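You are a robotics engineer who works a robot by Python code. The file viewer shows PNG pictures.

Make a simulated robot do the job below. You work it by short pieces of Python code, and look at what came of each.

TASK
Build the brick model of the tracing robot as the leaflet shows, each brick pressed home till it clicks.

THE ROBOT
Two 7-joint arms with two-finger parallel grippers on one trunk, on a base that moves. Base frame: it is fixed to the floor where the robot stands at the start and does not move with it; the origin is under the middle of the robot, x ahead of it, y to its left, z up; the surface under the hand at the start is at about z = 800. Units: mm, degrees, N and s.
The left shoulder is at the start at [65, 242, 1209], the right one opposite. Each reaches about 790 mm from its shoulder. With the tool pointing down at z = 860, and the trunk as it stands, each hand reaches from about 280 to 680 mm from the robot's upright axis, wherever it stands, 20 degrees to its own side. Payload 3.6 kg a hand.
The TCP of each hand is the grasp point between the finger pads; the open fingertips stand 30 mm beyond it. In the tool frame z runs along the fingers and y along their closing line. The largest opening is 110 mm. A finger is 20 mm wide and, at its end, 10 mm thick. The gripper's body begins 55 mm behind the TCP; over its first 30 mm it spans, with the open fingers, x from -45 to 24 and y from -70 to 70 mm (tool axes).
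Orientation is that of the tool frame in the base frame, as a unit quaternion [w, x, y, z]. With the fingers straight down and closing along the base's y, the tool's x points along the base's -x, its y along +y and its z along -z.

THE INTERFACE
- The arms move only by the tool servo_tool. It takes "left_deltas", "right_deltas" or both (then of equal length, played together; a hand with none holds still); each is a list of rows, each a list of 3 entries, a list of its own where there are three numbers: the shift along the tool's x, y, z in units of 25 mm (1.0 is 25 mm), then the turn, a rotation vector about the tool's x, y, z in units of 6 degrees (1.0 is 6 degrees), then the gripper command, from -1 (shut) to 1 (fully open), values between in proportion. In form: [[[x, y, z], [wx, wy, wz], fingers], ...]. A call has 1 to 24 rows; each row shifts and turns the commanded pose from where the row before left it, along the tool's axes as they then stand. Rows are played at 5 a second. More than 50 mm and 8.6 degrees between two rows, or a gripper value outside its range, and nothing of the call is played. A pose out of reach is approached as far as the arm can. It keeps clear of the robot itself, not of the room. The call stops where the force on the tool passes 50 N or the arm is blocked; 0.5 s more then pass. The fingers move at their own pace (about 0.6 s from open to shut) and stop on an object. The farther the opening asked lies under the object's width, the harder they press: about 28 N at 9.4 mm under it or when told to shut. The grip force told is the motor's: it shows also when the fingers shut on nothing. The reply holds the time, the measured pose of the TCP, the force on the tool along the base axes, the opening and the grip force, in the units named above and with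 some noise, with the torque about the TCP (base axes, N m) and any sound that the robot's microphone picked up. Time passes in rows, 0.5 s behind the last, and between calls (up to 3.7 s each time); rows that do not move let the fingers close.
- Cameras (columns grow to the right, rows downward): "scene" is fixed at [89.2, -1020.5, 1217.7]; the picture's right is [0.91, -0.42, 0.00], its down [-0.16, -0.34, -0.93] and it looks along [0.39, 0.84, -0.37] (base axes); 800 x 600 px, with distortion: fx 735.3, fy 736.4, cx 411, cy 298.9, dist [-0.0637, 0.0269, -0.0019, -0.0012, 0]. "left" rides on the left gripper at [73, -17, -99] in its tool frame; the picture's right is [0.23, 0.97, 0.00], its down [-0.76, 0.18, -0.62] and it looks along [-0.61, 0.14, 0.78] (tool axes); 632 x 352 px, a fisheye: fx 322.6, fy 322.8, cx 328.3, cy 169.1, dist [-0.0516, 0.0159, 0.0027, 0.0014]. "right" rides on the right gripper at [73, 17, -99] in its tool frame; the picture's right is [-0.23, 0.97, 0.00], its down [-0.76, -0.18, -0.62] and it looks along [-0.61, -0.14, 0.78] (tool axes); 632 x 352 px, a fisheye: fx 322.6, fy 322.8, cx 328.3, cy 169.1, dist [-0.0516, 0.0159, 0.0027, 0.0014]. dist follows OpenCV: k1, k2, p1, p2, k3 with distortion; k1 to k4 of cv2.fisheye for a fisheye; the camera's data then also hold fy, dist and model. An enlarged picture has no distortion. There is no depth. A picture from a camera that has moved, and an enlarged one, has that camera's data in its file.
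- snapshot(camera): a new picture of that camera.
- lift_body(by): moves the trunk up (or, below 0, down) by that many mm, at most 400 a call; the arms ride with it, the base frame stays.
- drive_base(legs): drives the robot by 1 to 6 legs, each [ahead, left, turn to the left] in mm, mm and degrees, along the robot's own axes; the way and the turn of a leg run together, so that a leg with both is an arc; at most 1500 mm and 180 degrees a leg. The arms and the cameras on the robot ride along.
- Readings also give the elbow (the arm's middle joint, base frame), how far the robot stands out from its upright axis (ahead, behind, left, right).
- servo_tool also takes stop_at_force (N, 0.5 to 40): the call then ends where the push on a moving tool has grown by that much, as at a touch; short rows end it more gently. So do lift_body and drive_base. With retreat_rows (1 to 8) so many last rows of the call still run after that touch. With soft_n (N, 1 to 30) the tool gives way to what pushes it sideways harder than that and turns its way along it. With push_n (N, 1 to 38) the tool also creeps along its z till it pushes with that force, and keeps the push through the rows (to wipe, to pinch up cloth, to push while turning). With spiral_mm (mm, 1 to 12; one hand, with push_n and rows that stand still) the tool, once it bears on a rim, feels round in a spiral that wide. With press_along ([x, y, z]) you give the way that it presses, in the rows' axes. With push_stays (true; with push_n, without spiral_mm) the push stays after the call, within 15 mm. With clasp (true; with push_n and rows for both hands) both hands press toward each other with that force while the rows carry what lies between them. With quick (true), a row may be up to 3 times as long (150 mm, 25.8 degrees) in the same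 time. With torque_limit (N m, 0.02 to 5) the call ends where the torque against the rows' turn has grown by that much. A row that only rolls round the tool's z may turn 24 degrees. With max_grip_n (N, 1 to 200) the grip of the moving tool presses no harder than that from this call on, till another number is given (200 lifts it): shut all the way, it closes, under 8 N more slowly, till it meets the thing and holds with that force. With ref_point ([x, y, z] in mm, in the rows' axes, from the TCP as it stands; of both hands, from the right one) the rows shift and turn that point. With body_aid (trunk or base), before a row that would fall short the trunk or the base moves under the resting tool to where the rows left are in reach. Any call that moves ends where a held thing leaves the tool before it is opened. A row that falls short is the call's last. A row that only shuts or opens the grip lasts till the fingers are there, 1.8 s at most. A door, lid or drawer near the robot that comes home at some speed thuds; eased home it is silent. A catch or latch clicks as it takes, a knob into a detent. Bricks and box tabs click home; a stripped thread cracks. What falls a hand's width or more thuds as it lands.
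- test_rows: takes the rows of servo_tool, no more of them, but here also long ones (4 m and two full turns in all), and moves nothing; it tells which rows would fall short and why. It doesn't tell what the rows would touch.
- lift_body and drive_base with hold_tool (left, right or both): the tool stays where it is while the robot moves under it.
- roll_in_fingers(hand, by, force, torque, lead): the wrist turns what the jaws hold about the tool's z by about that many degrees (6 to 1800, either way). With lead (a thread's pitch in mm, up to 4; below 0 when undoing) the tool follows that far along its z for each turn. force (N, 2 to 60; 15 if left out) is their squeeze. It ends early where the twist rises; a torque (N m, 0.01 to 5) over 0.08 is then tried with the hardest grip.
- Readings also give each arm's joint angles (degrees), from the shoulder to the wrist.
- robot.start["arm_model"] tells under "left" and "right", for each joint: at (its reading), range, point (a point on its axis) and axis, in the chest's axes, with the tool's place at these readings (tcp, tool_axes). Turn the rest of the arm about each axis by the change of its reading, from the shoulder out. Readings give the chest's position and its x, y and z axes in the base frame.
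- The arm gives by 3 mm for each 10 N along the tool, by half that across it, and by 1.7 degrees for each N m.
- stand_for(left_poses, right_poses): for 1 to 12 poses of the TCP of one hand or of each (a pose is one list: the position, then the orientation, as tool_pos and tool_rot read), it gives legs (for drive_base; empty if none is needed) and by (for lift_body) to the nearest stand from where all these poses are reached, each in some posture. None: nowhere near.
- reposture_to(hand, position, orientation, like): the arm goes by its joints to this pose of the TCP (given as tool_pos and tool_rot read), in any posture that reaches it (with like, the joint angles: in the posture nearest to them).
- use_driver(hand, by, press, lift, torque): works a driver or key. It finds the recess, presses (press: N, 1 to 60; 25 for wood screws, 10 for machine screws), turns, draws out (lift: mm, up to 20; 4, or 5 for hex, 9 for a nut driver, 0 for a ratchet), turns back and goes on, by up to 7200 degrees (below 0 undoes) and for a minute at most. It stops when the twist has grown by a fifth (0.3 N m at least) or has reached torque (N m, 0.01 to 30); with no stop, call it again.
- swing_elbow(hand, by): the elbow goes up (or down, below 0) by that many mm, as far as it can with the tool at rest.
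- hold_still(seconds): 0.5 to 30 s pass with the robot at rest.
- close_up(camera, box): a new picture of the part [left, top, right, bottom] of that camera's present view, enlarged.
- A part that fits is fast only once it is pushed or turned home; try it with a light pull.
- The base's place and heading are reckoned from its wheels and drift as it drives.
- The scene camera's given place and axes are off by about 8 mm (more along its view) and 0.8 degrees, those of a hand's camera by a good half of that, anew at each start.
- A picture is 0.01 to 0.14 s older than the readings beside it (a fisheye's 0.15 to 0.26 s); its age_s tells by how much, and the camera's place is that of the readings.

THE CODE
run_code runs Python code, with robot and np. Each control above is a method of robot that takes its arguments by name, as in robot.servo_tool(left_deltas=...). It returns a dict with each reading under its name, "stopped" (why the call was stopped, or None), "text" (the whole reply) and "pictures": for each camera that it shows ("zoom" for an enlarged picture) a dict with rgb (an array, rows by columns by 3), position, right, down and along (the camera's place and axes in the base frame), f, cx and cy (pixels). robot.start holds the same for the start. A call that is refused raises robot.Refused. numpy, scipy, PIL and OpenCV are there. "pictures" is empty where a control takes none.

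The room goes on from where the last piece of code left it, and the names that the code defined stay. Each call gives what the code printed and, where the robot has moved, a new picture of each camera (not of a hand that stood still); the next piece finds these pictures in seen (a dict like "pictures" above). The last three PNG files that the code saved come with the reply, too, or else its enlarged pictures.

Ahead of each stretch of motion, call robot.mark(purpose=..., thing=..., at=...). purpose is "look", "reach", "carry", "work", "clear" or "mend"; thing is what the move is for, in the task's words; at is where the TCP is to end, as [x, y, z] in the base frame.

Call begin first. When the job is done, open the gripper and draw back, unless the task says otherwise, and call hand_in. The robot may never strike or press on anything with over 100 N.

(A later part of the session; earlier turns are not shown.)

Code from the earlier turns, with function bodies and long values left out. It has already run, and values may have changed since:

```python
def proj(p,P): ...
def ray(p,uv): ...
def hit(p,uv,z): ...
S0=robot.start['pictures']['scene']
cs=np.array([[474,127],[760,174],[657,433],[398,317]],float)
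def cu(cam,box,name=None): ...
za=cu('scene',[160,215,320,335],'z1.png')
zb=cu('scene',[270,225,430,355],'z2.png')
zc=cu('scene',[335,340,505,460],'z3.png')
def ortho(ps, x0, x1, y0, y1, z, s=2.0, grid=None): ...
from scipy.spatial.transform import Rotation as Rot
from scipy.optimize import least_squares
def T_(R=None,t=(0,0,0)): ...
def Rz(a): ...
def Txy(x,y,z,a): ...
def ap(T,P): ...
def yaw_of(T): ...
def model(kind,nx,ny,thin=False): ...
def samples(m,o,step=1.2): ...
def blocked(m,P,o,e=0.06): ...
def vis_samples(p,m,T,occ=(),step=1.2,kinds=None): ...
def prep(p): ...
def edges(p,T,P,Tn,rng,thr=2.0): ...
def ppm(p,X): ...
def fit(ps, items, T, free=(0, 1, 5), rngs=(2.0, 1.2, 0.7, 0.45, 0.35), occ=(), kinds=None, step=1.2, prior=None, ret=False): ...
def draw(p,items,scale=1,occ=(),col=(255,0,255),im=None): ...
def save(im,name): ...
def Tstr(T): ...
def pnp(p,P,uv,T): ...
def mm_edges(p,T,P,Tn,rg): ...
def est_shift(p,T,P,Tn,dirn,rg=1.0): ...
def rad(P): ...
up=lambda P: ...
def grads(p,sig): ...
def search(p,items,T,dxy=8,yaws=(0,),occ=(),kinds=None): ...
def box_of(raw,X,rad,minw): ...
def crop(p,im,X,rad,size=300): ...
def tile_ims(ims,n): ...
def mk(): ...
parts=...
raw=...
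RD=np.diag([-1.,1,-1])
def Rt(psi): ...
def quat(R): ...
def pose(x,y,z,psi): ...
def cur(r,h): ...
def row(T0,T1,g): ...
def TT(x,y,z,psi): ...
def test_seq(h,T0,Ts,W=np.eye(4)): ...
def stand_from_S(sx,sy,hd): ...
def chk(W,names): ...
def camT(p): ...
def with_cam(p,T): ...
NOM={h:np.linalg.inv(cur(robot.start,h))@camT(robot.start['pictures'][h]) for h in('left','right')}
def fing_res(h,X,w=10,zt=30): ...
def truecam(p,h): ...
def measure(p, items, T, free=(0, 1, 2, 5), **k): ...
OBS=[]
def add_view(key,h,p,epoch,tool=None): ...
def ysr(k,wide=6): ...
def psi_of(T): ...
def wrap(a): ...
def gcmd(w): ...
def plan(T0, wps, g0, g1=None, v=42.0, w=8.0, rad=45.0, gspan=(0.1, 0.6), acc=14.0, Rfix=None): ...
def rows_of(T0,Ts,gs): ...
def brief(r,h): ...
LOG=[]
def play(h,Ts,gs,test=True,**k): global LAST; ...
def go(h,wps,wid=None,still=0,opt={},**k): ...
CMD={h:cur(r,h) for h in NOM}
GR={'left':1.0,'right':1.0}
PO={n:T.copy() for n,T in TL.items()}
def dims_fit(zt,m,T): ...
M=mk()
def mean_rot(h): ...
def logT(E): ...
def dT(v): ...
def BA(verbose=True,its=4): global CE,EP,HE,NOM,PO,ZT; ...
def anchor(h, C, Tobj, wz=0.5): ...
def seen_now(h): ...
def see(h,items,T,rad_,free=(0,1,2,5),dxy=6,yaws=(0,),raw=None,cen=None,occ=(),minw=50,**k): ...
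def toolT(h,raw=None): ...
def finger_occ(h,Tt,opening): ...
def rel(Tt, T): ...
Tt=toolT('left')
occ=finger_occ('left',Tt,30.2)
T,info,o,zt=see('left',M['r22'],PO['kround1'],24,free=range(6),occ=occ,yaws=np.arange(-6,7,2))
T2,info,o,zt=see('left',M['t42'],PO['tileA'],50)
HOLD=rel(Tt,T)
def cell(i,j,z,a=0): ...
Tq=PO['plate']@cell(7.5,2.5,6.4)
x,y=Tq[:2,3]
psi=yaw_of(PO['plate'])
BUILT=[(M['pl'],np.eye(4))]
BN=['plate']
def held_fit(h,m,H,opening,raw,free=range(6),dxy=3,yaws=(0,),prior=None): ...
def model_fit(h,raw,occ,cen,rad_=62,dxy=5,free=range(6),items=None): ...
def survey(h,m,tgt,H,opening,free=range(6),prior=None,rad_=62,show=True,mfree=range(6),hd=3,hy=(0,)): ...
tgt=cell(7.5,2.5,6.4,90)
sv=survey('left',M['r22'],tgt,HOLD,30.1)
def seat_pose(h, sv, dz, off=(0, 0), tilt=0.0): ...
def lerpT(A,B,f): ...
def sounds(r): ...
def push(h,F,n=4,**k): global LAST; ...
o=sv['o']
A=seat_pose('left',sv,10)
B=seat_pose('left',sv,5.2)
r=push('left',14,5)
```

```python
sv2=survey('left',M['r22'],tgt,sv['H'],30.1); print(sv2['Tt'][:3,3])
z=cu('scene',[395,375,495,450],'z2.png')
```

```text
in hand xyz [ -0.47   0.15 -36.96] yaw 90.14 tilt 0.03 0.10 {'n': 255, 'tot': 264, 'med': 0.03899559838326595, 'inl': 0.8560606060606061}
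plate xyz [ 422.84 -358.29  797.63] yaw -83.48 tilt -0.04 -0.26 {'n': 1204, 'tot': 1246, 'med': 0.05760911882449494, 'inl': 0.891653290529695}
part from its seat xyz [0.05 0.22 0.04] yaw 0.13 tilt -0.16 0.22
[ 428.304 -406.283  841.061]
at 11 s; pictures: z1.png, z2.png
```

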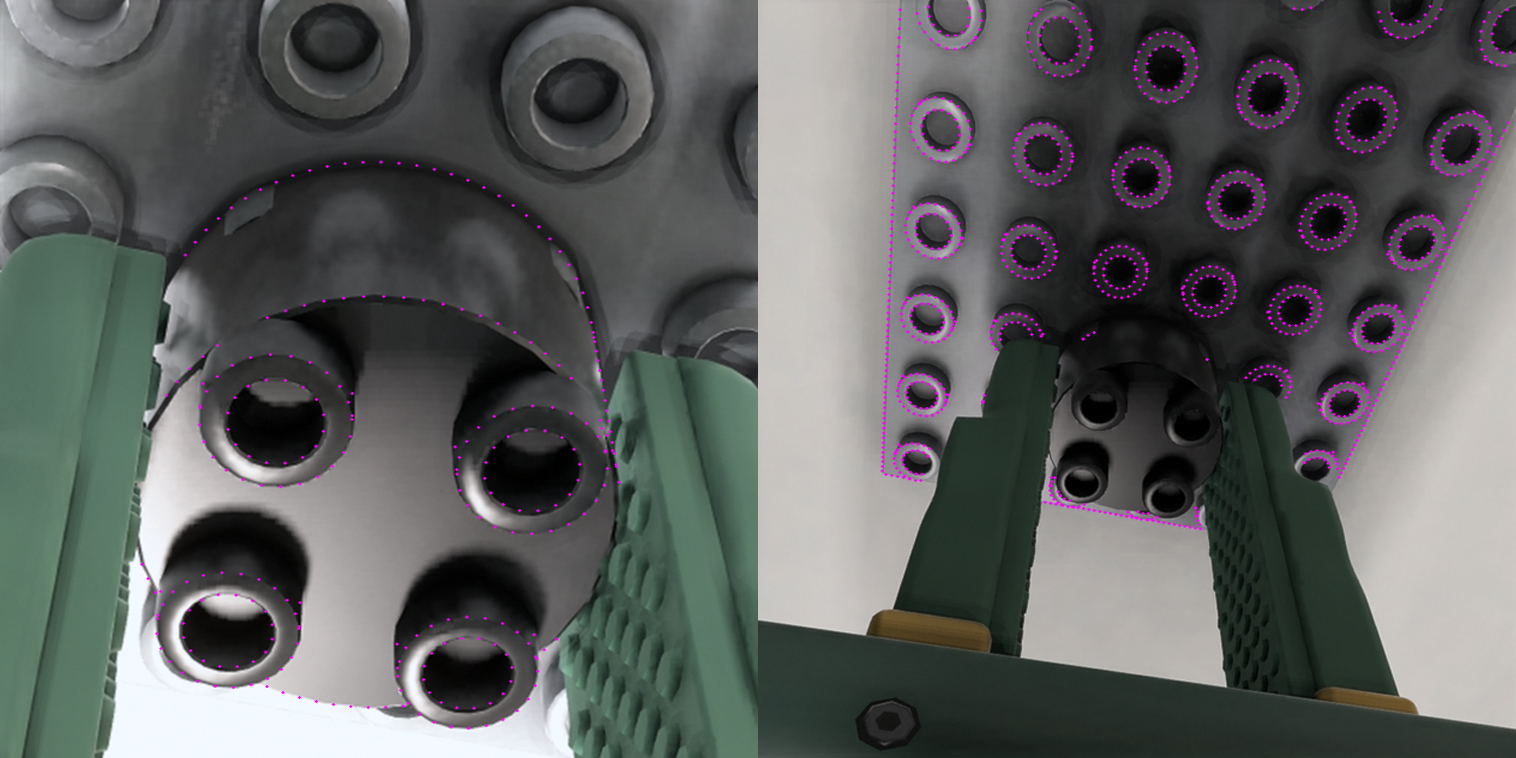

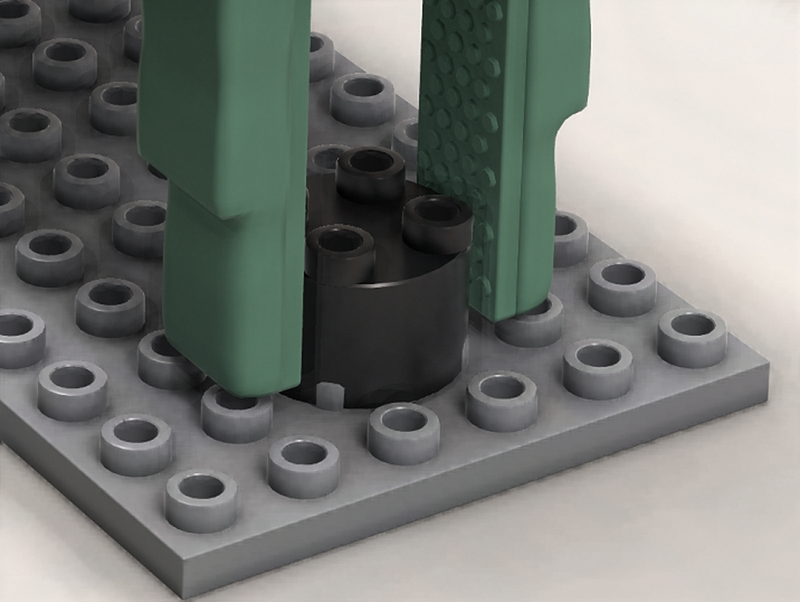

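```python
BUILT.append((M['r22'],tgt)); BN.append('kround1')
BA(verbose=False)
Ts0,info=fit(zc,M['pl'],Txy(400.7,-353.2,790.6,-82.5)@dT([0,0,0,-.87,-.13,0]),range(6),rngs=(.8,.6,.4)); print(Tstr(Ts0),info)
Gs=camT(zc); Cs=PO['plate']@np.linalg.inv(Ts0)@Gs
SO=[(zc,'plate')]+[(za,n) for n in('k1','kround2','wplate','long','k2')]+[(zb,n) for n in('k3','bl1','bl2','tileA','oplate','kround1','sl1')]
so_=[]
for z,n in SO:
    zt=with_cam(z,Cs); m=M[parts[n][0]]; T=search(zt,m,PO[n],8); T,info,o=measure(zt,m,T,(0,1,2,5),rngs=(1.2,.8,.6)); o['n']=n; so_.append(o)
s_=least_squares(lambda v:np.concatenate([o['R']@logT(np.linalg.inv(o['C'])@np.linalg.inv(Cs@dT(v))@PO[o['n']])+o['b'] for o in so_]),np.zeros(6)); Cs=Cs@dT(s_.x); CE_S=np.linalg.inv(Gs)@Cs; print(logT(CE_S),np.sqrt(np.mean(s_.fun**2)))
Sc=with_cam(S0,Cs)
def leaf(v):
    b=np.array([v[0],v[1],ZT+4]); u=Rz(v[2])@[0,-1,0]; w=Rz(v[2])@[np.sin(np.radians(v[3])),0,np.cos(np.radians(v[3]))]
    return np.array([b+w*v[5],b+w*v[5]+u*v[4],b+u*v[4],b])
s_=least_squares(lambda v:(proj(Sc,leaf(v))-cs).ravel(),[505,-120,16,20,420,297]); print(s_.x,s_.fun); LEAF=leaf(s_.x); print(LEAF)
a_,b_=np.meshgrid(np.linspace(0,1,85),np.linspace(0,1,60)); LP=LEAF[3]+a_.reshape(-1,1)*(LEAF[2]-LEAF[3])+b_.reshape(-1,1)*(LEAF[0]-LEAF[3])
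def hand_clear(T,h='left'):
    q=ap(np.linalg.inv(T),LP); sy=-1 if h=='left' else 1
    def bx(lo,hi): return np.linalg.norm(np.maximum(np.maximum(np.array(lo)-q,q-np.array(hi)),0),axis=1).min()
    return min(bx((-12,-60,-55),(12,60,45)),bx((-48,-72,-130),(28,72,-55)),bx((-50,-50,-250),(50,50,-100)),bx((50,sy*17-28,-140),(105,sy*17+28,-80)))
def path_clear(Ts,h='left'): return min(hand_clear(T,h) for T in Ts)
CMD['left']=toolT('left')
for wp in ([(428,-405,890,-83),(425,-110,890,-72),(520,45,890,-65),(649.5,38.6,862,-62.7)],[(428,-405,890,-83),(415,-70,890,-72),(560,50,885,-63),(649.5,38.6,862,-62.7)]):
    Ts,gs=plan(CMD['left'],wp,0,rad=90); print(len(Ts),[round(hand_clear(T)) for T in Ts])
```

```text
xyz [ 400.74 -353.17  790.97] yaw -82.50 tilt -0.11 -0.88 {'n': 3137, 'tot': 3177, 'med': 0.05055860327461701, 'inl': 0.9490084985835694}
[ 6.298  1.385  0.988  0.609  1.008 -0.307] 0.6366139368904172
[ 509.765 -119.918   16.432   29.057  424.676  299.275] [-0.059 -0.149  0.083  0.124 -0.069 -0.102  0.039  0.116]
[[ 649.181  -78.801 1062.589]
 [ 769.311 -486.132 1062.589]
 [ 629.895 -527.249  800.983]
 [ 509.765 -119.918  800.983]]
18 [98, 101, 97, 89, 79, 70, 60, 49, 34, 43, 46, 67, 85, 89, 75, 62, 55, 53]
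18 [98, 101, 98, 90, 82, 73, 64, 56, 45, 54, 55, 67, 79, 84, 77, 64, 55, 53]
at 11 s; pictures: none, as the robot has not moved
```

```python
def release_go(h,wid0,wps,wid,still=1,rad=70,gspan=(.25,.7),pre=1,mark=None,**k):
    T0=CMD[h]; g0=gcmd(wid0)
    Ts,gs=plan(T0,wps,g0,gcmd(wid),rad=rad,gspan=gspan,**k); c=path_clear(Ts,h); print('rows',len(Ts),'leaflet clearance',round(c))
    assert c>22
    return play(h,[T0]*pre+Ts+[Ts[-1]]*still,[g0]*pre+gs+[gs[-1]]*still)
def let_go(h,wid):
    robot.mark(purpose='clear',thing='let go of the '+THING,at=list(CMD[h][:3,3]+[0,0,30]))
    return play(h,[CMD[h]],[gcmd(wid)],test=False)
THING='black round brick'
CMD['left']=toolT('left'); x,y,z=CMD['left'][:3,3]; psi=psi_of(CMD['left']); print(x,y,z,psi)
r=let_go('left',42)
print(toolT('left')[:3,3])
P=PO['tile22']; robot.mark(purpose='reach',thing='white 2x2 tile',at=[P[0,3],P[1,3],ZT+33.6])
r=release_go('left',42,[(x,y,895,psi),(415,-70,892,-72),(560,48,885,-63),(P[0,3],P[1,3],880,yaw_of(P)-90),(P[0,3],P[1,3],ZT+52,yaw_of(P)-90)],50,pre=0)
```

```text
428.5579908742342 -406.02497853893306 841.1551276625382 -83.5001233275248
t=12.3 left pos [429.3, -406.1, 840.6] psi -83.51 lean [0.07 0.25] F [0.2, -0.1, 0.1] Tq [-0.01, 0.01, 0.02] open 42.2 grip 0.1 stop=None {'left_mean force': [-0.13, -0.1, 1.01], 'right_mean force': [0.0, 0.03, -0.29], "left joints allow a turn about the tool's z of": [200.0, -140.0]}
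   joints [73.8, -8.7, -92.6, 63.5, 98.3, -97.2, 30.0] elbow [374.6, -131.6, 1088.2]
[ 428.072 -405.654  839.864]
rows 19 leaflet clearance 51
t=16.6 left pos [647.5, 40.2, 841.6] psi -62.52 lean [ 0.2  -0.12] F [0.3, -0.9, 0.7] Tq [-0.01, -0.01, 0.0] open 49.7 grip 0.1 stop=None {"left joints allow a turn about the tool's z of": [160.0, -190.0]}
   joints [75.0, 37.3, -81.6, 49.7, 106.2, -88.9, -14.7] elbow [382.9, 116.1, 1115.0]
at 17 s; pictures: scene, left
```

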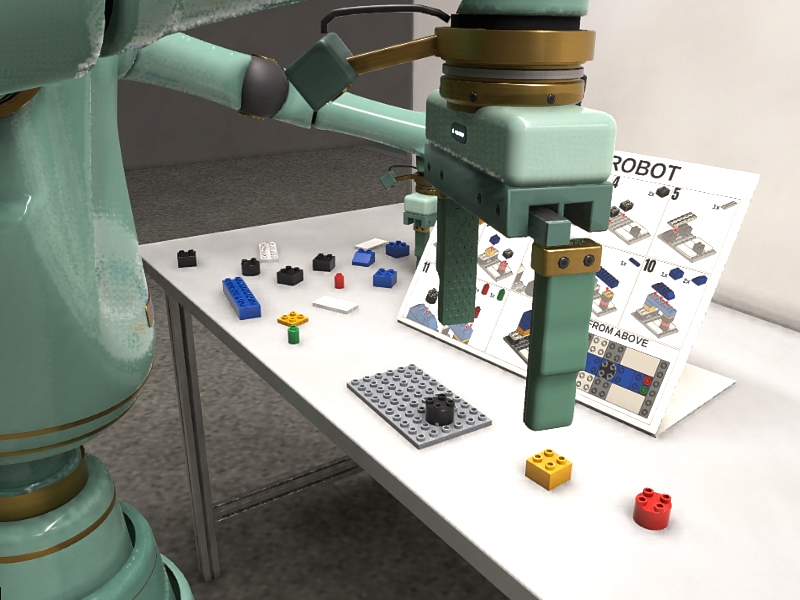

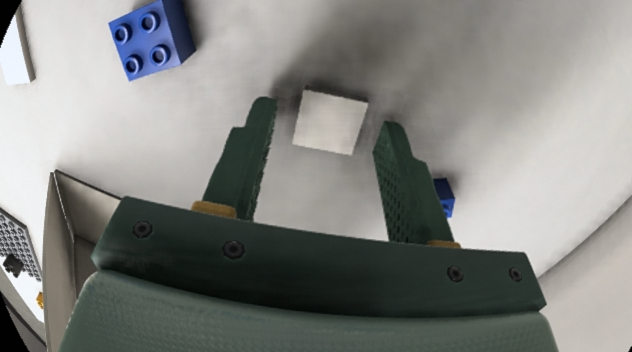

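```python
def lean(T): return np.degrees(Rot.from_matrix(T[:3,:3]@Rt(psi_of(T)).T).as_rotvec())[:2]
for h,C,rd,cams in LOG:
    Tc=cams['left']@np.linalg.inv(NOM['left'])
    print(None if C is None else (np.round(C[:3,3],1),np.round(lean(C),2)),rd['left_tool_pos'],np.round(Tc[:3,3],1),np.round(lean(Tc),2),rd['chest position'])
raw=seen_now('left'); Tt=toolT('left',raw); occ=finger_occ('left',Tt,49.7)
T,info,o,zt=see('left',M['t22'],PO['tile22'],26,occ=occ,raw=raw); print(Tstr(T),info,Tstr(rel(Tt,T)))
add_view('L5','left',raw,1,cur(r,'left')); o.update(n='tile22',v='L5',sig=.003); OBS.append(o)
T2,info,o,z2=see('left',M['b22'],PO['bl1'],30,occ=occ,raw=raw,free=range(6)); print(Tstr(T2),info,Tstr(rel(Tt,T2))); o.update(n='bl1',v='L5',sig=.002); OBS.append(o)
save(np.hstack([draw(zt,[(M['t22'],T)],1.2,occ=occ),draw(z2,[(M['b22'],T2)],1.2)]),'z1.png')
```

```text
Traceback (most recent call last):
  File "code31", line 4, in <module>
    Tc=cams['left']@np.linalg.inv(NOM['left'])
       ~~~~^^^^^^^^
KeyError: 'left'
at 17 s; pictures: none, as the robot has not moved
```

```python
for h,C,rd,cams in LOG:
    Tc=cur(rd,'left')
    print(None if C is None else (np.round(C[:3,3],1),np.round(lean(C),2)),rd['left_tool_pos'],np.round(lean(Tc),2),rd['chest position'])
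raw=seen_now('left'); Tt=toolT('left',raw); occ=finger_occ('left',Tt,49.7); print(Tt[:3,3],lean(Tt))
T,info,o,zt=see('left',M['t22'],PO['tile22'],26,occ=occ,raw=raw); print(Tstr(T),info,Tstr(rel(Tt,T)))
add_view('L5','left',raw,1,cur(r,'left')); o.update(n='tile22',v='L5',sig=.003); OBS.append(o)
T2,info,o,z2=see('left',M['b22'],PO['bl1'],30,occ=occ,raw=raw,free=range(6)); print(Tstr(T2),info,Tstr(rel(Tt,T2))); o.update(n='bl1',v='L5',sig=.002); OBS.append(o)
save(np.hstack([draw(zt,[(M['t22'],T)],1.2,occ=occ),draw(z2,[(M['b22'],T2)],1.2)]),'z1.png')
```

```text
(array([ 413., -169.,  876.]), array([0., 0.])) [413.3, -167.6, 874.9] [0.05 0.1 ] [49.7, -242.4, 1211.4]
(array([ 410.8, -166.5,  833.5]), array([0., 0.])) [412.3, -167.9, 834.9] [0.25 0.27] [49.6, -242.5, 1211.4]
(array([ 428.2, -405.3,  854.9]), array([0., 0.])) [428.6, -404.7, 855.4] [0.15 0.17] [49.6, -242.6, 1211.8]
(array([ 428.4, -405. ,  844.3]), array([-0.,  0.])) [428.2, -404.6, 844.7] [0.15 0.17] [49.6, -242.6, 1211.8]
None [428.7, -404.2, 840.3] [0.16 0.01] [49.2, -242.0, 1211.3]
(array([ 428.6, -406. ,  841.2]), array([0.09, 0.07])) [429.3, -406.1, 840.6] [0.24 0.09] [52.6, -242.1, 1211.7]
(array([649.9,  38.7, 849. ]), array([0., 0.])) [647.5, 40.2, 841.6] [-0.2   0.12] [52.5, -241.9, 1211.7]
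[647.684  41.109 840.435] [-0.085  0.176]
xyz [649.84  39.47 797.56] yaw 27.28 tilt 0.00 0.00 {'n': 153, 'tot': 153, 'med': 0.037543514761618484, 'inl': 0.9869281045751634} xyz [  2.45   1.31 -42.87] yaw 89.83 tilt -0.20 -0.01
xyz [552.71  26.61 796.86] yaw 48.77 tilt 0.08 0.29 {'n': 355, 'tot': 358, 'med': 0.055494284534127705, 'inl': 0.9078212290502793} xyz [-30.92 -90.81 -43.88] yaw 111.31 tilt -0.10 0.21
at 17 s; pictures: z1.png
```

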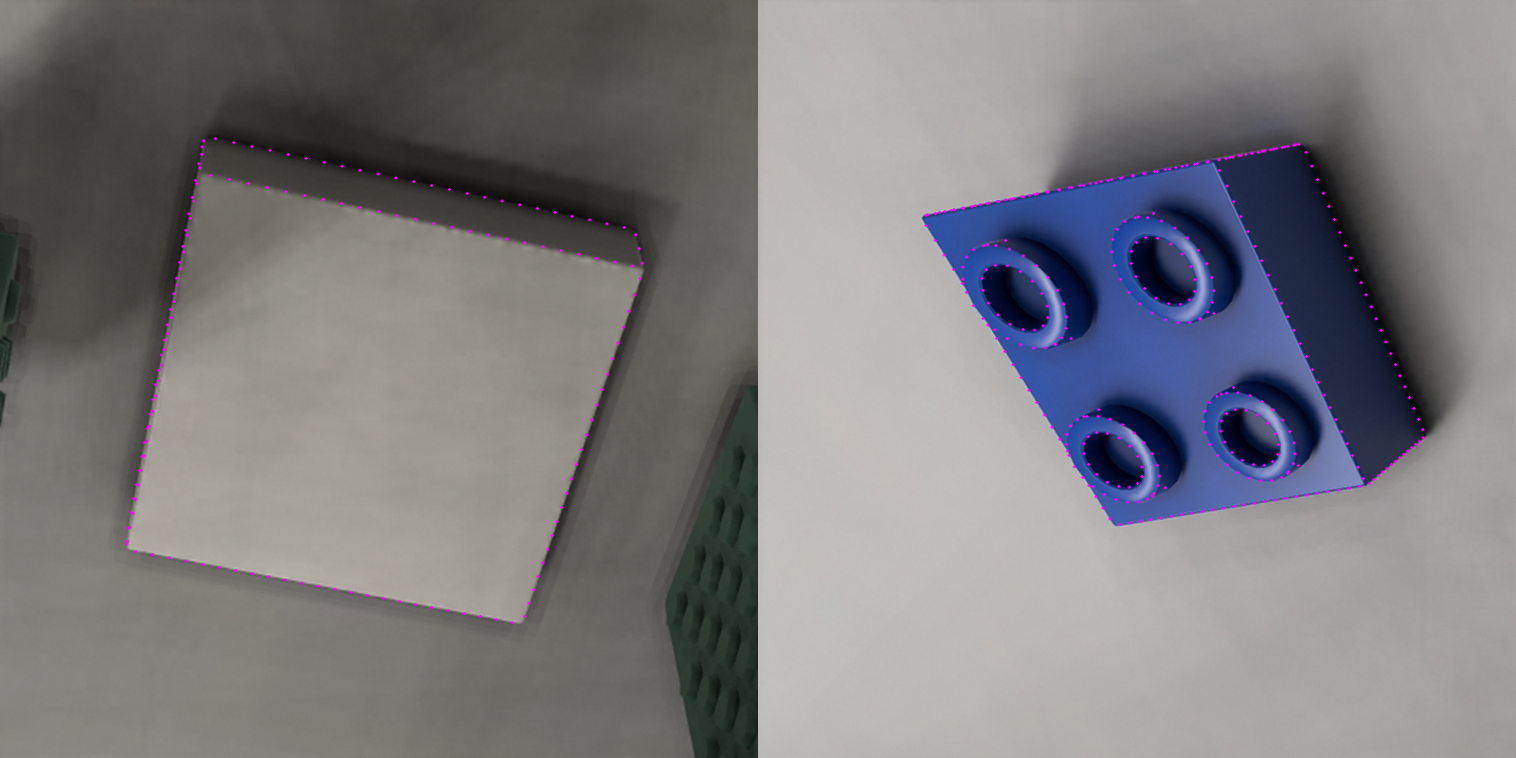

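```python
def grasp(h,T,zt,m,zrel,psi,tip,wid,dx=0.0,v=14):
    # zrel: best estimate of the table's height in this picture's frame
    c=hit(zt,proj(zt,ap(T,[0,0,m['h']])),zrel+m['h'])[0]; c[:2]+=Rz(psi)[:2,0]*dx; zg=zrel+30+tip
    robot.mark(purpose='reach',thing=THING,at=[c[0],c[1],zg]); z0=CMD[h][2,3]
    Ts,gs=plan(CMD[h],[(c[0],c[1],zg+0.45*(z0-zg),psi),(c[0],c[1],zg,psi)],GR[h],gcmd(wid),v=v,acc=7,gspan=(.3,1))
    return play(h,Ts+[Ts[-1]]*2,gs+[gs[-1],-1.],test=False)
def reanchor(h,Tt): CMD[h]=TT(*Tt[:3,3],psi_of(Tt))
THING='white 2x2 tile'; reanchor('left',Tt)
r=grasp('left',T,zt,M['t22'],Tt[2,3]-43.2,yaw_of(T)-90,3.7,42)
T,info,zt,Tt,occ=held_fit('left',M['t22'],Txy(0,0,-33.7,90),r['left_opening'],seen_now('left'),free=(0,1,2,5)); HOLD=rel(Tt,T); print(Tstr(HOLD),info,Tt[:3,3],CMD['left'][:3,3])
T2,info,o,z2=see('left',M['b22'],PO['bl1'],30,occ=occ,free=range(6)); print(Tstr(rel(Tt,T2)),info)
save(draw(zt,[(M['t22'],T)],1.5,occ=occ),'z1.png')
```

```text
t=18.6 left pos [650.7, 37.9, 831.9] psi -62.83 lean [ 0.26 -0.02] F [-0.9, 1.5, 0.7] Tq [-0.02, 0.0, 0.02] open 30.8 grip 28.0 stop=None {'left_mean force': [-0.06, 0.09, -0.14], 'right_mean force': [0.23, 0.35, -0.18], "left joints allow a turn about the tool's z of": [150.0, -190.0]}
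   joints [74.3, 35.3, -81.2, 46.1, 105.7, -88.0, -17.0] elbow [381.4, 106.7, 1108.1]
xyz [ -0.76   0.07 -33.73] yaw 90.19 tilt 0.00 0.00 {'n': 95, 'tot': 95, 'med': 0.026882848114918673, 'inl': 0.9789473684210527} [650.827  38.224 831.384] [649.967  39.329 830.935]
xyz [-33.54 -92.57 -34.7 ] yaw 111.78 tilt -0.10 -0.04 {'n': 317, 'tot': 319, 'med': 0.05402272322991396, 'inl': 0.9341692789968652}
at 19 s; pictures: scene, left, z1.png
```

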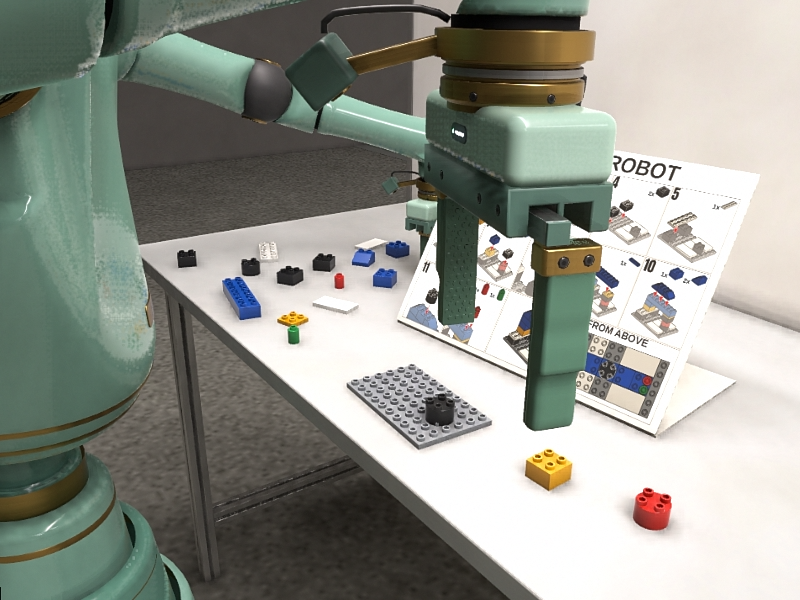

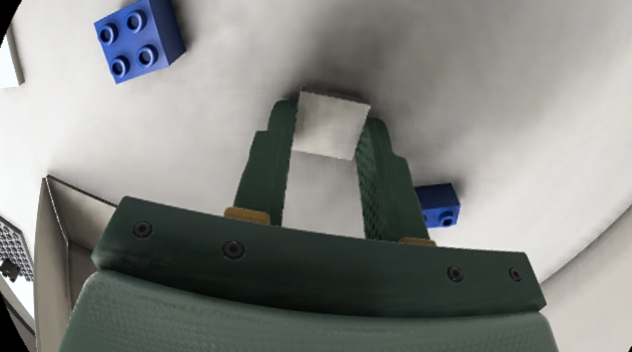

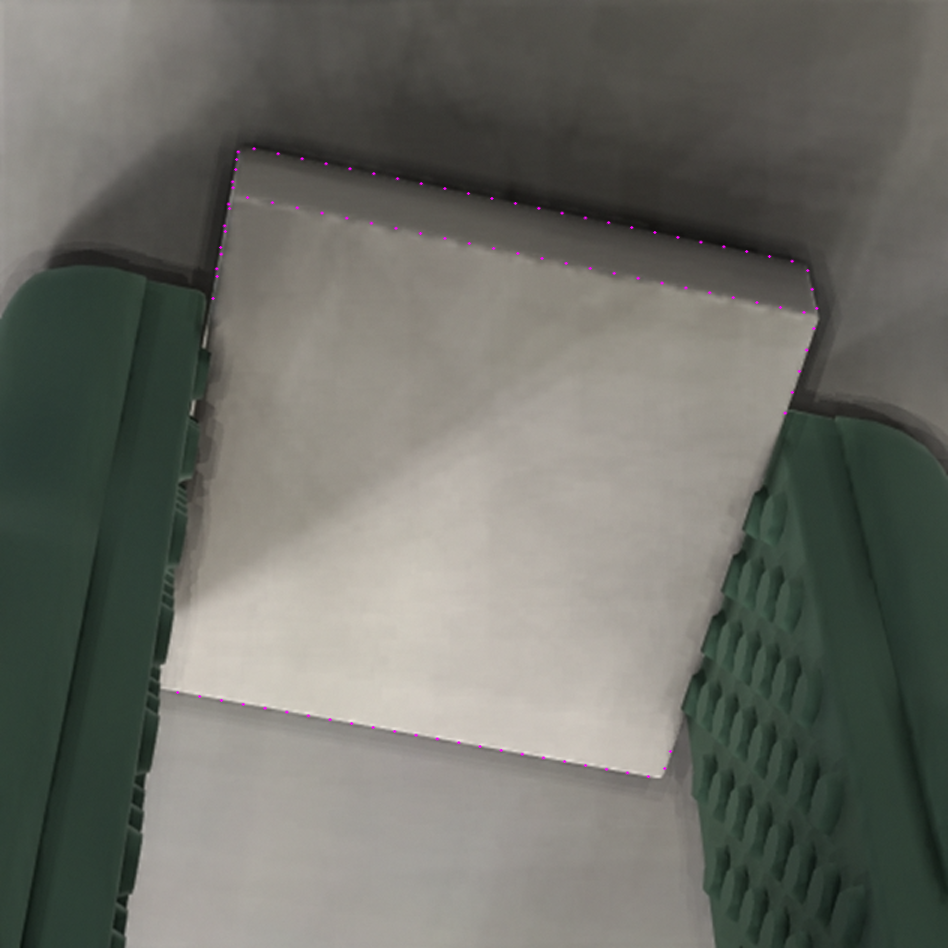

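```python
def carry(h,tgt,psi,H,via,dz=16,off=(0,0),zt=None,lift=None,still=1,rad=60,**k):
    S=PO['plate']@tgt; c=S[:3,3]+PO['plate'][:3,:3]@[off[0],off[1],0]-Rz(psi)@H[:3,3]; x,y,z=CMD[h][:3,3]; p0=psi_of(CMD[h]); p0+=360*np.round(((via[0][3] if via else psi)-p0)/360)
    robot.mark(purpose='carry',thing=THING,at=list(S[:3,3]-Rz(psi)@H[:3,3]))
    zt=zt or max(885,c[2]+dz+22)
    wps=[(x,y,lift or 885,p0)]+list(via)+[(c[0],c[1],zt,psi),(c[0],c[1],c[2]+dz,psi)]
    Ts,gs=plan(CMD[h],wps,GR[h],rad=rad,**k); cl=path_clear(Ts,h); print('rows',len(Ts),'leaflet clearance',round(cl)); assert cl>22
    return play(h,Ts+[Ts[-1]]*still,gs+[gs[-1]]*still)
PSI=yaw_of(PO['plate']); tgt=cell(5.5,2.5,6.4,90)
r=carry('left',tgt,PSI,HOLD,[(560,48,887,-64),(415,-70,890,-73)],dz=18,off=(-7,0))
sv=survey('left',M['t22'],tgt,HOLD,r['left_opening'],free=(0,1,2,5)); print(sv['Tt'][:3,3],CMD['left'][:3,3])
```

```text
rows 18 leaflet clearance 48
t=22.6 left pos [425.7, -369.1, 859.7] psi -83.19 lean [ 0.01 -0.16] F [0.6, 0.0, 0.7] Tq [0.01, -0.03, -0.03] open 30.8 grip 28.1 stop=None {"left joints allow a turn about the tool's z of": [210.0, -140.0]}
   joints [75.9, -0.1, -92.8, 77.3, 100.2, -99.4, 35.9] elbow [392.0, -87.8, 1094.0]
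in hand xyz [ -0.66   0.1  -33.86] yaw 90.19 tilt 0.00 0.00 {'n': 94, 'tot': 94, 'med': 0.045814885337793515, 'inl': 0.925531914893617}
plate xyz [ 423.13 -359.    795.07] yaw -83.56 tilt -0.03 -0.23 {'n': 1530, 'tot': 1581, 'med': 0.06654205212162166, 'inl': 0.8981657179000633}
part from its seat xyz [ 1.01  5.49 22.47] yaw 0.47 tilt -0.10 -0.17
[ 425.469 -369.848  857.81 ] [ 423.771 -367.236  855.108]
at 23 s; pictures: scene, left, z1.png
```

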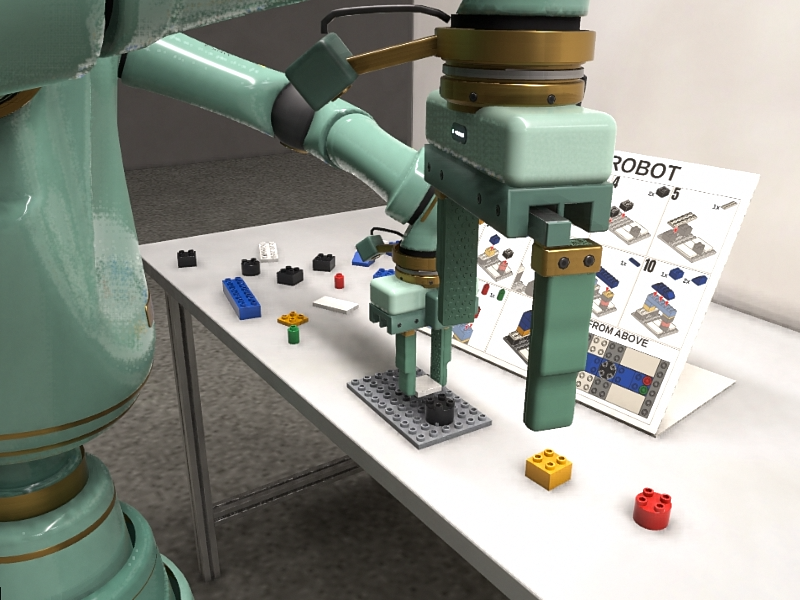

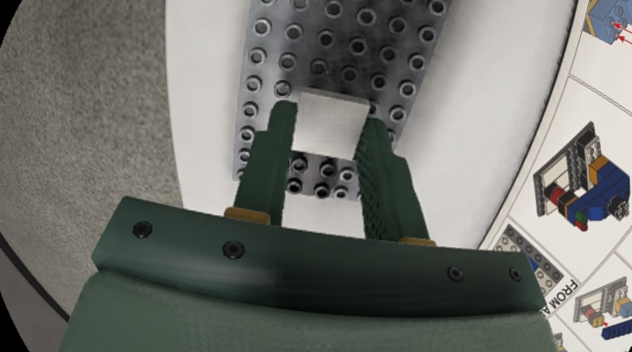

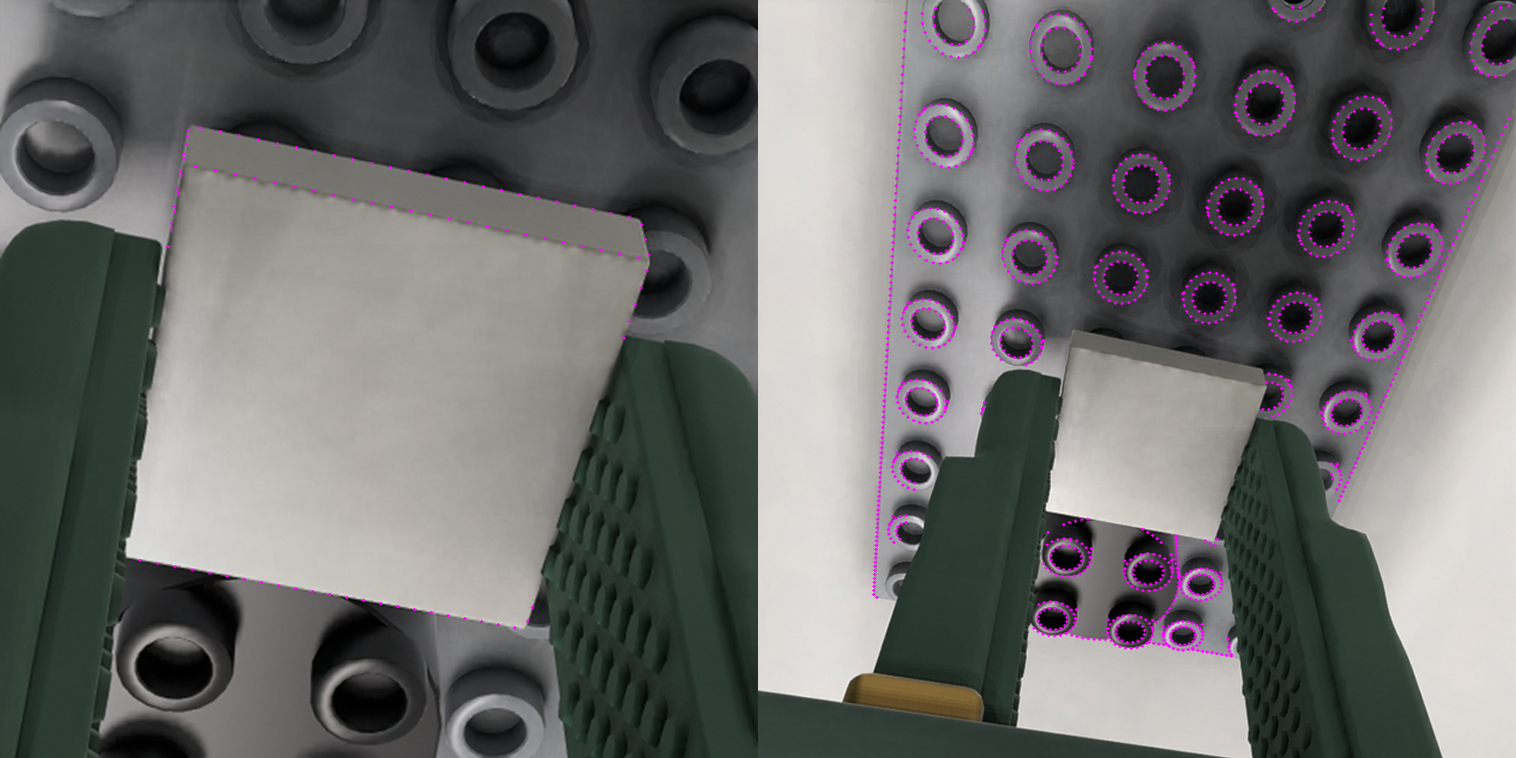

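```python
sv['CMD']=CMD['left'].copy(); add_view('L6','left',sv['raw'],1,cur(r,'left')); o=sv['o']; o.update(n='plate',v='L6',sig=.001); OBS.append(o)
robot.mark(purpose='carry',thing=THING,at=list(seat_pose('left',sv,0)[:3,3]))
A=seat_pose('left',sv,17,(0,3.2)); B=seat_pose('left',sv,10,(0,1.2)); C=seat_pose('left',sv,6.2,(0,0.4))
r=play('left',[A,B,C,C],[-1.]*4,test=False)
sv=survey('left',M['t22'],tgt,sv['H'],r['left_opening'],free=(0,1,2,5)); sv['CMD']=CMD['left'].copy()
z=cu('scene',[380,360,480,435],'z2.png')
```

```text
t=23.5 left pos [424.0, -372.3, 841.9] psi -83.68 lean [ 0.09 -0.24] F [0.8, 0.5, 2.4] Tq [-0.03, -0.02, -0.07] open 30.8 grip 28.3 stop=None {"left joints allow a turn about the tool's z of": [200.0, -140.0]}
   joints [74.0, -1.4, -93.2, 74.6, 97.9, -97.8, 33.8] elbow [385.5, -90.0, 1087.5]
in hand xyz [ -0.68   0.05 -33.82] yaw 90.20 tilt 0.00 0.00 {'n': 95, 'tot': 95, 'med': 0.044266307142083544, 'inl': 0.9789473684210527}
plate xyz [ 422.97 -357.39  795.4 ] yaw -83.42 tilt 0.03 -0.15 {'n': 1501, 'tot': 1558, 'med': 0.064388615845468, 'inl': 0.8671373555840821}
part from its seat xyz [-0.81  1.58  6.58] yaw -0.09 tilt -0.06 -0.20
at 24 s; pictures: scene, left, z1.png, z2.png
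```

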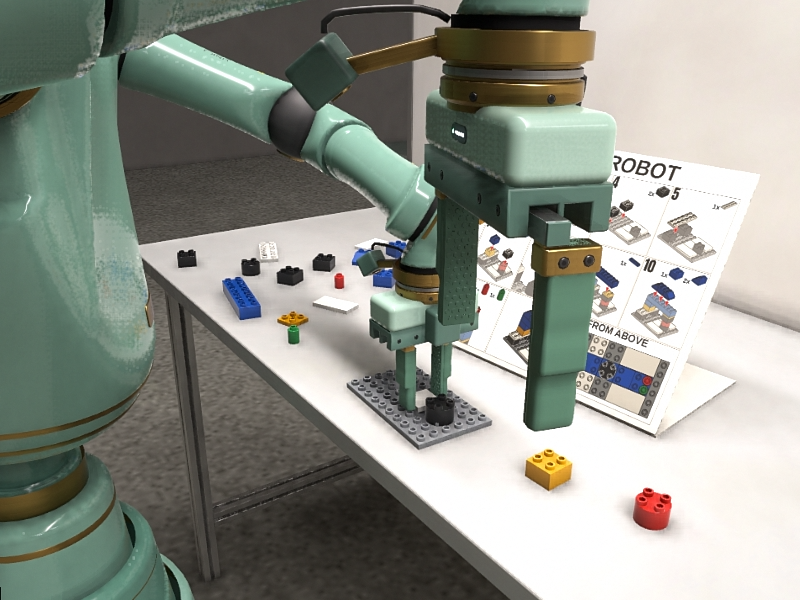

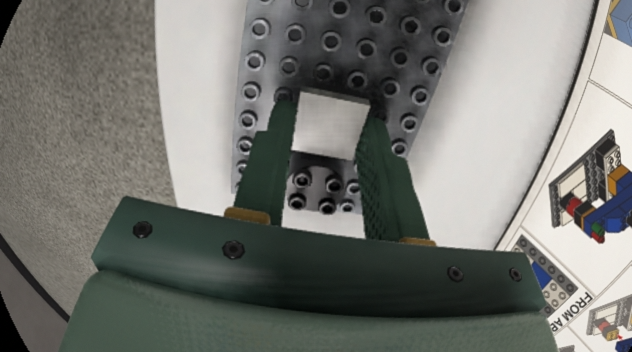

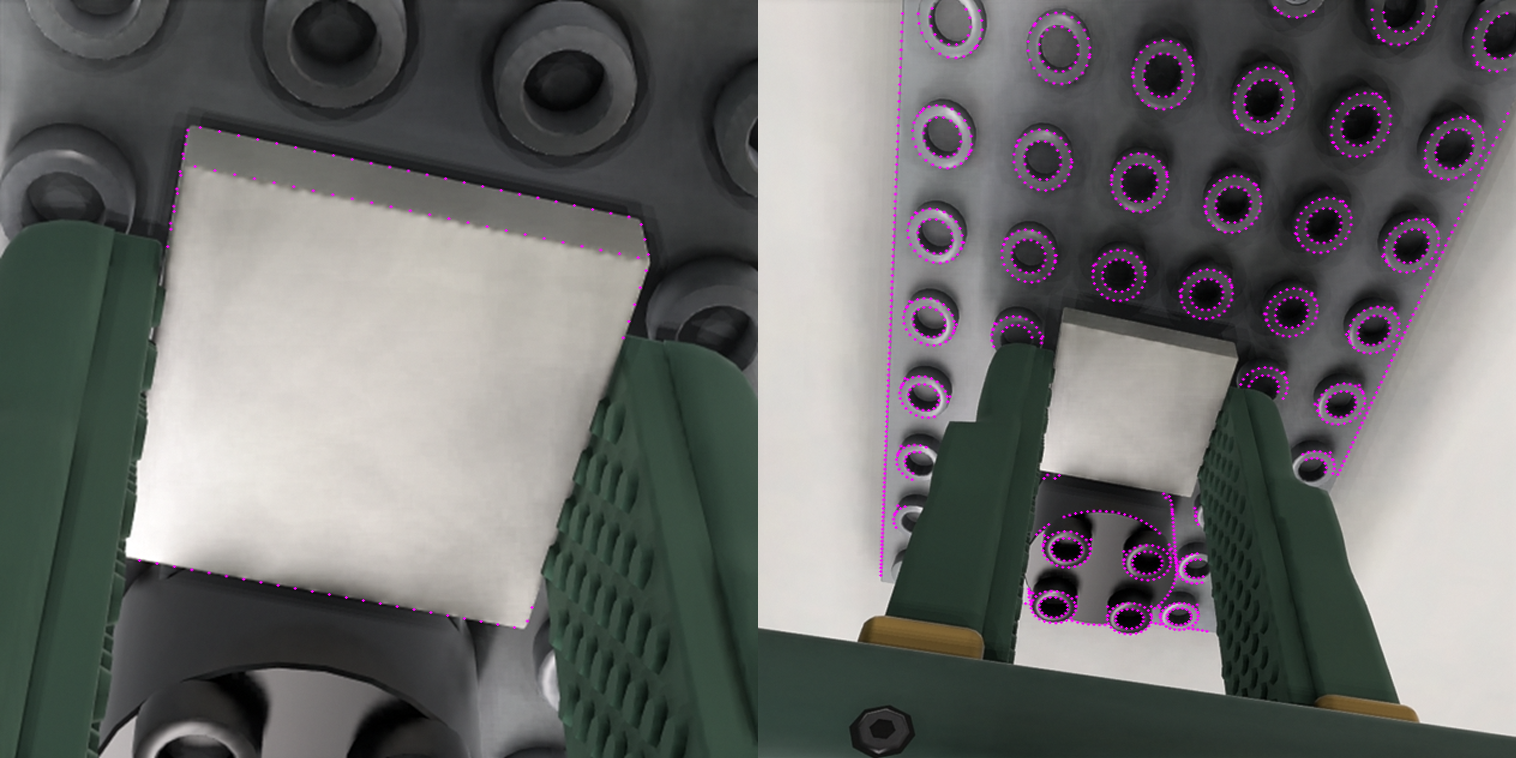

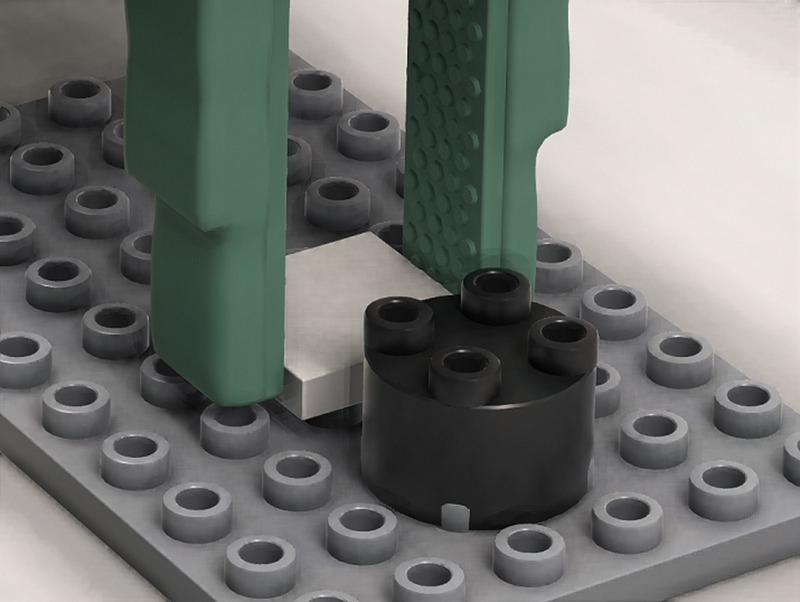

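```python
SRAW=seen['scene']
def scene_zoom(X,rad_=55):
    raw=with_cam(S0,Cs); z=cu('scene',box_of(raw,X,rad_,133)); return with_cam(z,Cs)
def other_occ(h):
    o='right' if h=='left' else 'left'; return finger_occ(o,cur(LAST,o),LAST[o+'_opening'])
def stereo(h,m,sv,opening,free=(0,1,2,5),name='z2.png'):
    W=PO['plate']@np.linalg.inv(sv['Tp']); Tt=W@sv['Tt']; T=W@sv['T']; occ=finger_occ(h,Tt,opening+1)+other_occ(h)
    zs=scene_zoom(T[:3,3]+[0,0,-5]); Tp=search(zs,BUILT,PO['plate'],3,occ=occ+[(m,T)]); Tp,info=fit(zs,BUILT,Tp,(0,1,2,5),rngs=(.8,.6,.4),occ=occ+[(m,T)]); print('scene: plate',Tstr(Tp),info)
    zs=with_cam(zs,PO['plate']@np.linalg.inv(Tp)@camT(zs))
    zh=truecam(cu(h,box_of(sv['raw'],sv['T'][:3,3]+[0,0,8],max(m['a'],m['b'])+9,50)),h); zh=with_cam(zh,W@camT(zh))
    oc=occ+[(mm,PO['plate']@Tr) for mm,Tr in BUILT[1:]]
    T2,info=fit([zs,zh],m,T,free,rngs=(1,.7,.5,.35),occ=oc); E=np.linalg.inv(PO['plate']@sv['tgt'])@T2; print('stereo: part from its seat',Tstr(E),info)
    im=draw(zs,[(mm,PO['plate']@Tr) for mm,Tr in BUILT],1.6,occ=occ+[(m,T2)],col=(0,255,255)); save(draw(zs,[(m,T2)],1.6,occ=oc,im=im),name)
    return np.linalg.inv(W)@T2,E
T2,E=stereo('left',M['t22'],sv,30.8)
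```

```text
scene: plate xyz [ 423.07 -359.01  797.47] yaw -83.36 tilt 0.00 0.00 {'n': 2223, 'tot': 2308, 'med': 0.054371893222334496, 'inl': 0.889948006932409}
stereo: part from its seat xyz [-0.76  1.37  6.21] yaw 0.01 tilt -0.06 -0.20 {'n': 114, 'tot': 139, 'med': 0.07999617379374004, 'inl': 0.762589928057554}
at 24 s; pictures: z2.png
```

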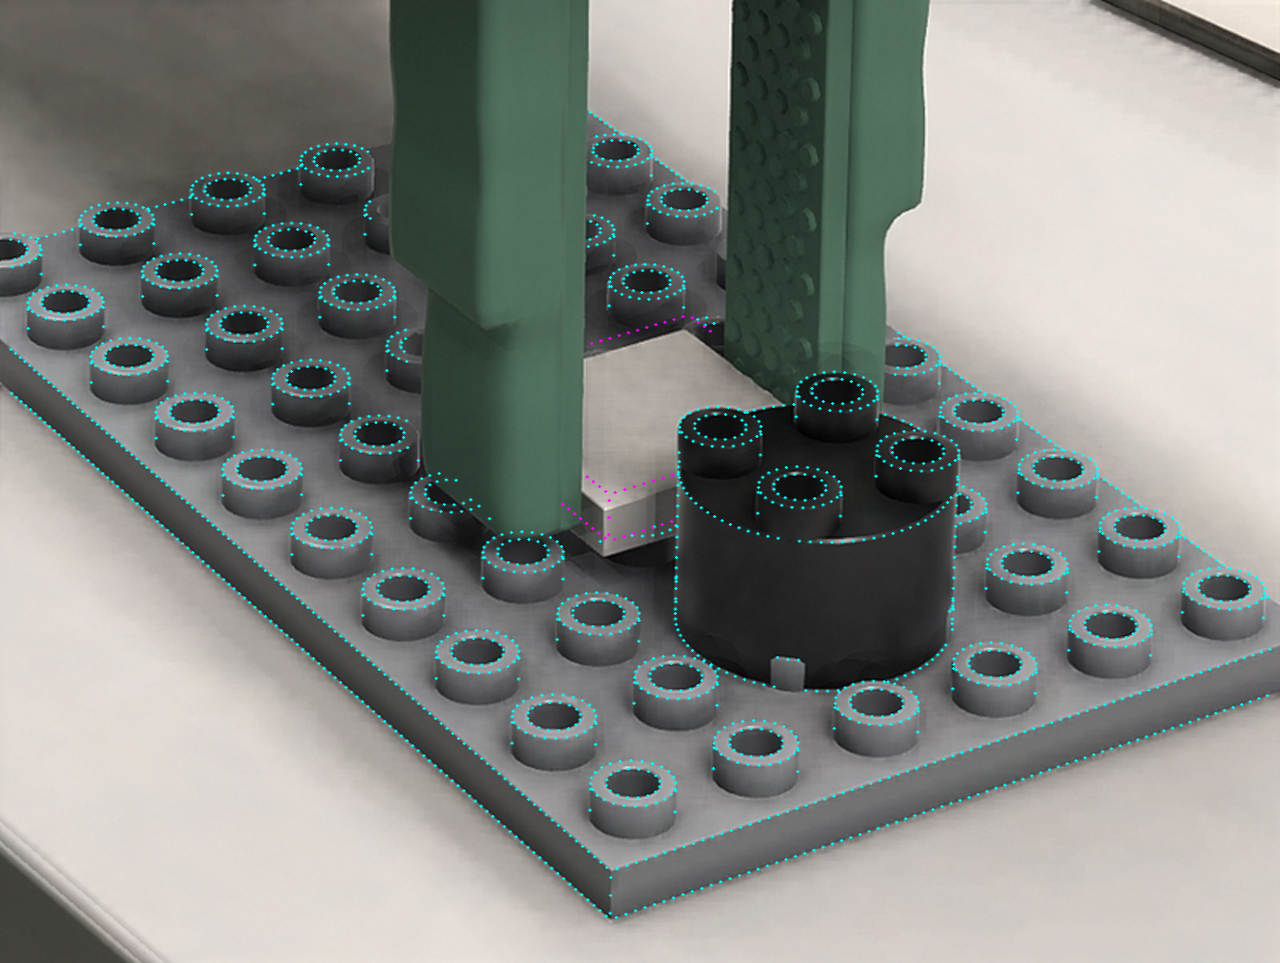

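```python
svb=survey('left',M['t22'],tgt,sv['H'],30.8,free=(0,1,2,5),show=False); print(svb['raw']['age_s'],svb['Tt'][:3,3],sv['Tt'][:3,3],sv['raw']['age_s'])
raw=svb['raw']; Tt=svb['Tt']; occ=finger_occ('left',Tt,30.8)+[(M['t22'],svb['T'])]
for rr,cx in ((30,-10),(45,0),(62,16),(75,16)):
    Tp,info,o,zp=model_fit('left',raw,occ,ap(PO['plate'],[cx,0,6]),rr,items=BUILT[:1]+BUILT[1:]); print(rr,zp['f'],Tstr(np.linalg.inv(Tp@tgt)@svb['T']),info)
Tr_,info,o,zr=see('left',M['r22'],svb['Tp']@BUILT[1][1],26,free=(0,1,2,5),occ=occ,raw=raw,dxy=2); print('round vs plate',Tstr(np.linalg.inv(svb['Tp']@BUILT[1][1])@Tr_),info)
print(np.abs(raw['rgb'].astype(int)-sv['raw']['rgb']).mean())
save(draw(zr,[(mm,svb['Tp']@Tr) for mm,Tr in BUILT],1.6,occ=occ),'z1.png')
```

```text
in hand xyz [ -0.7    0.07 -33.8 ] yaw 90.18 tilt 0.00 0.00 {'n': 95, 'tot': 95, 'med': 0.04476421452720621, 'inl': 0.9789473684210527}
plate xyz [ 422.97 -357.39  795.39] yaw -83.42 tilt 0.03 -0.15 {'n': 1500, 'tot': 1558, 'med': 0.06369412660252556, 'inl': 0.8658536585365854}
part from its seat xyz [-0.8   1.59  6.6 ] yaw -0.10 tilt -0.06 -0.20
0.217 [ 423.912 -372.391  842.194] [ 423.912 -372.391  842.194] 0.217
30 1303.8 xyz [-0.87  1.64  6.66] yaw -0.16 tilt 0.07 -0.24 {'n': 589, 'tot': 591, 'med': 0.03767582825280753, 'inl': 0.934010152284264}
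45 908.6 xyz [-0.84  1.6   6.53] yaw -0.11 tilt -0.03 -0.19 {'n': 1184, 'tot': 1211, 'med': 0.053918521595948204, 'inl': 0.9066886870355079}
62 672.4 xyz [-0.8   1.59  6.62] yaw -0.10 tilt -0.07 -0.20 {'n': 1502, 'tot': 1552, 'med': 0.06255134087992312, 'inl': 0.8724226804123711}
75 534.0 xyz [-0.77  1.56  6.63] yaw -0.10 tilt -0.07 -0.20 {'n': 1554, 'tot': 1617, 'med': 0.07075004949524813, 'inl': 0.839208410636982}
round vs plate xyz [ 0.09 -0.14 -0.24] yaw 0.12 tilt 0.00 0.00 {'n': 244, 'tot': 248, 'med': 0.059527741530161424, 'inl': 0.7620967741935484}
8.521670922036824
at 24 s; pictures: z1.png
```

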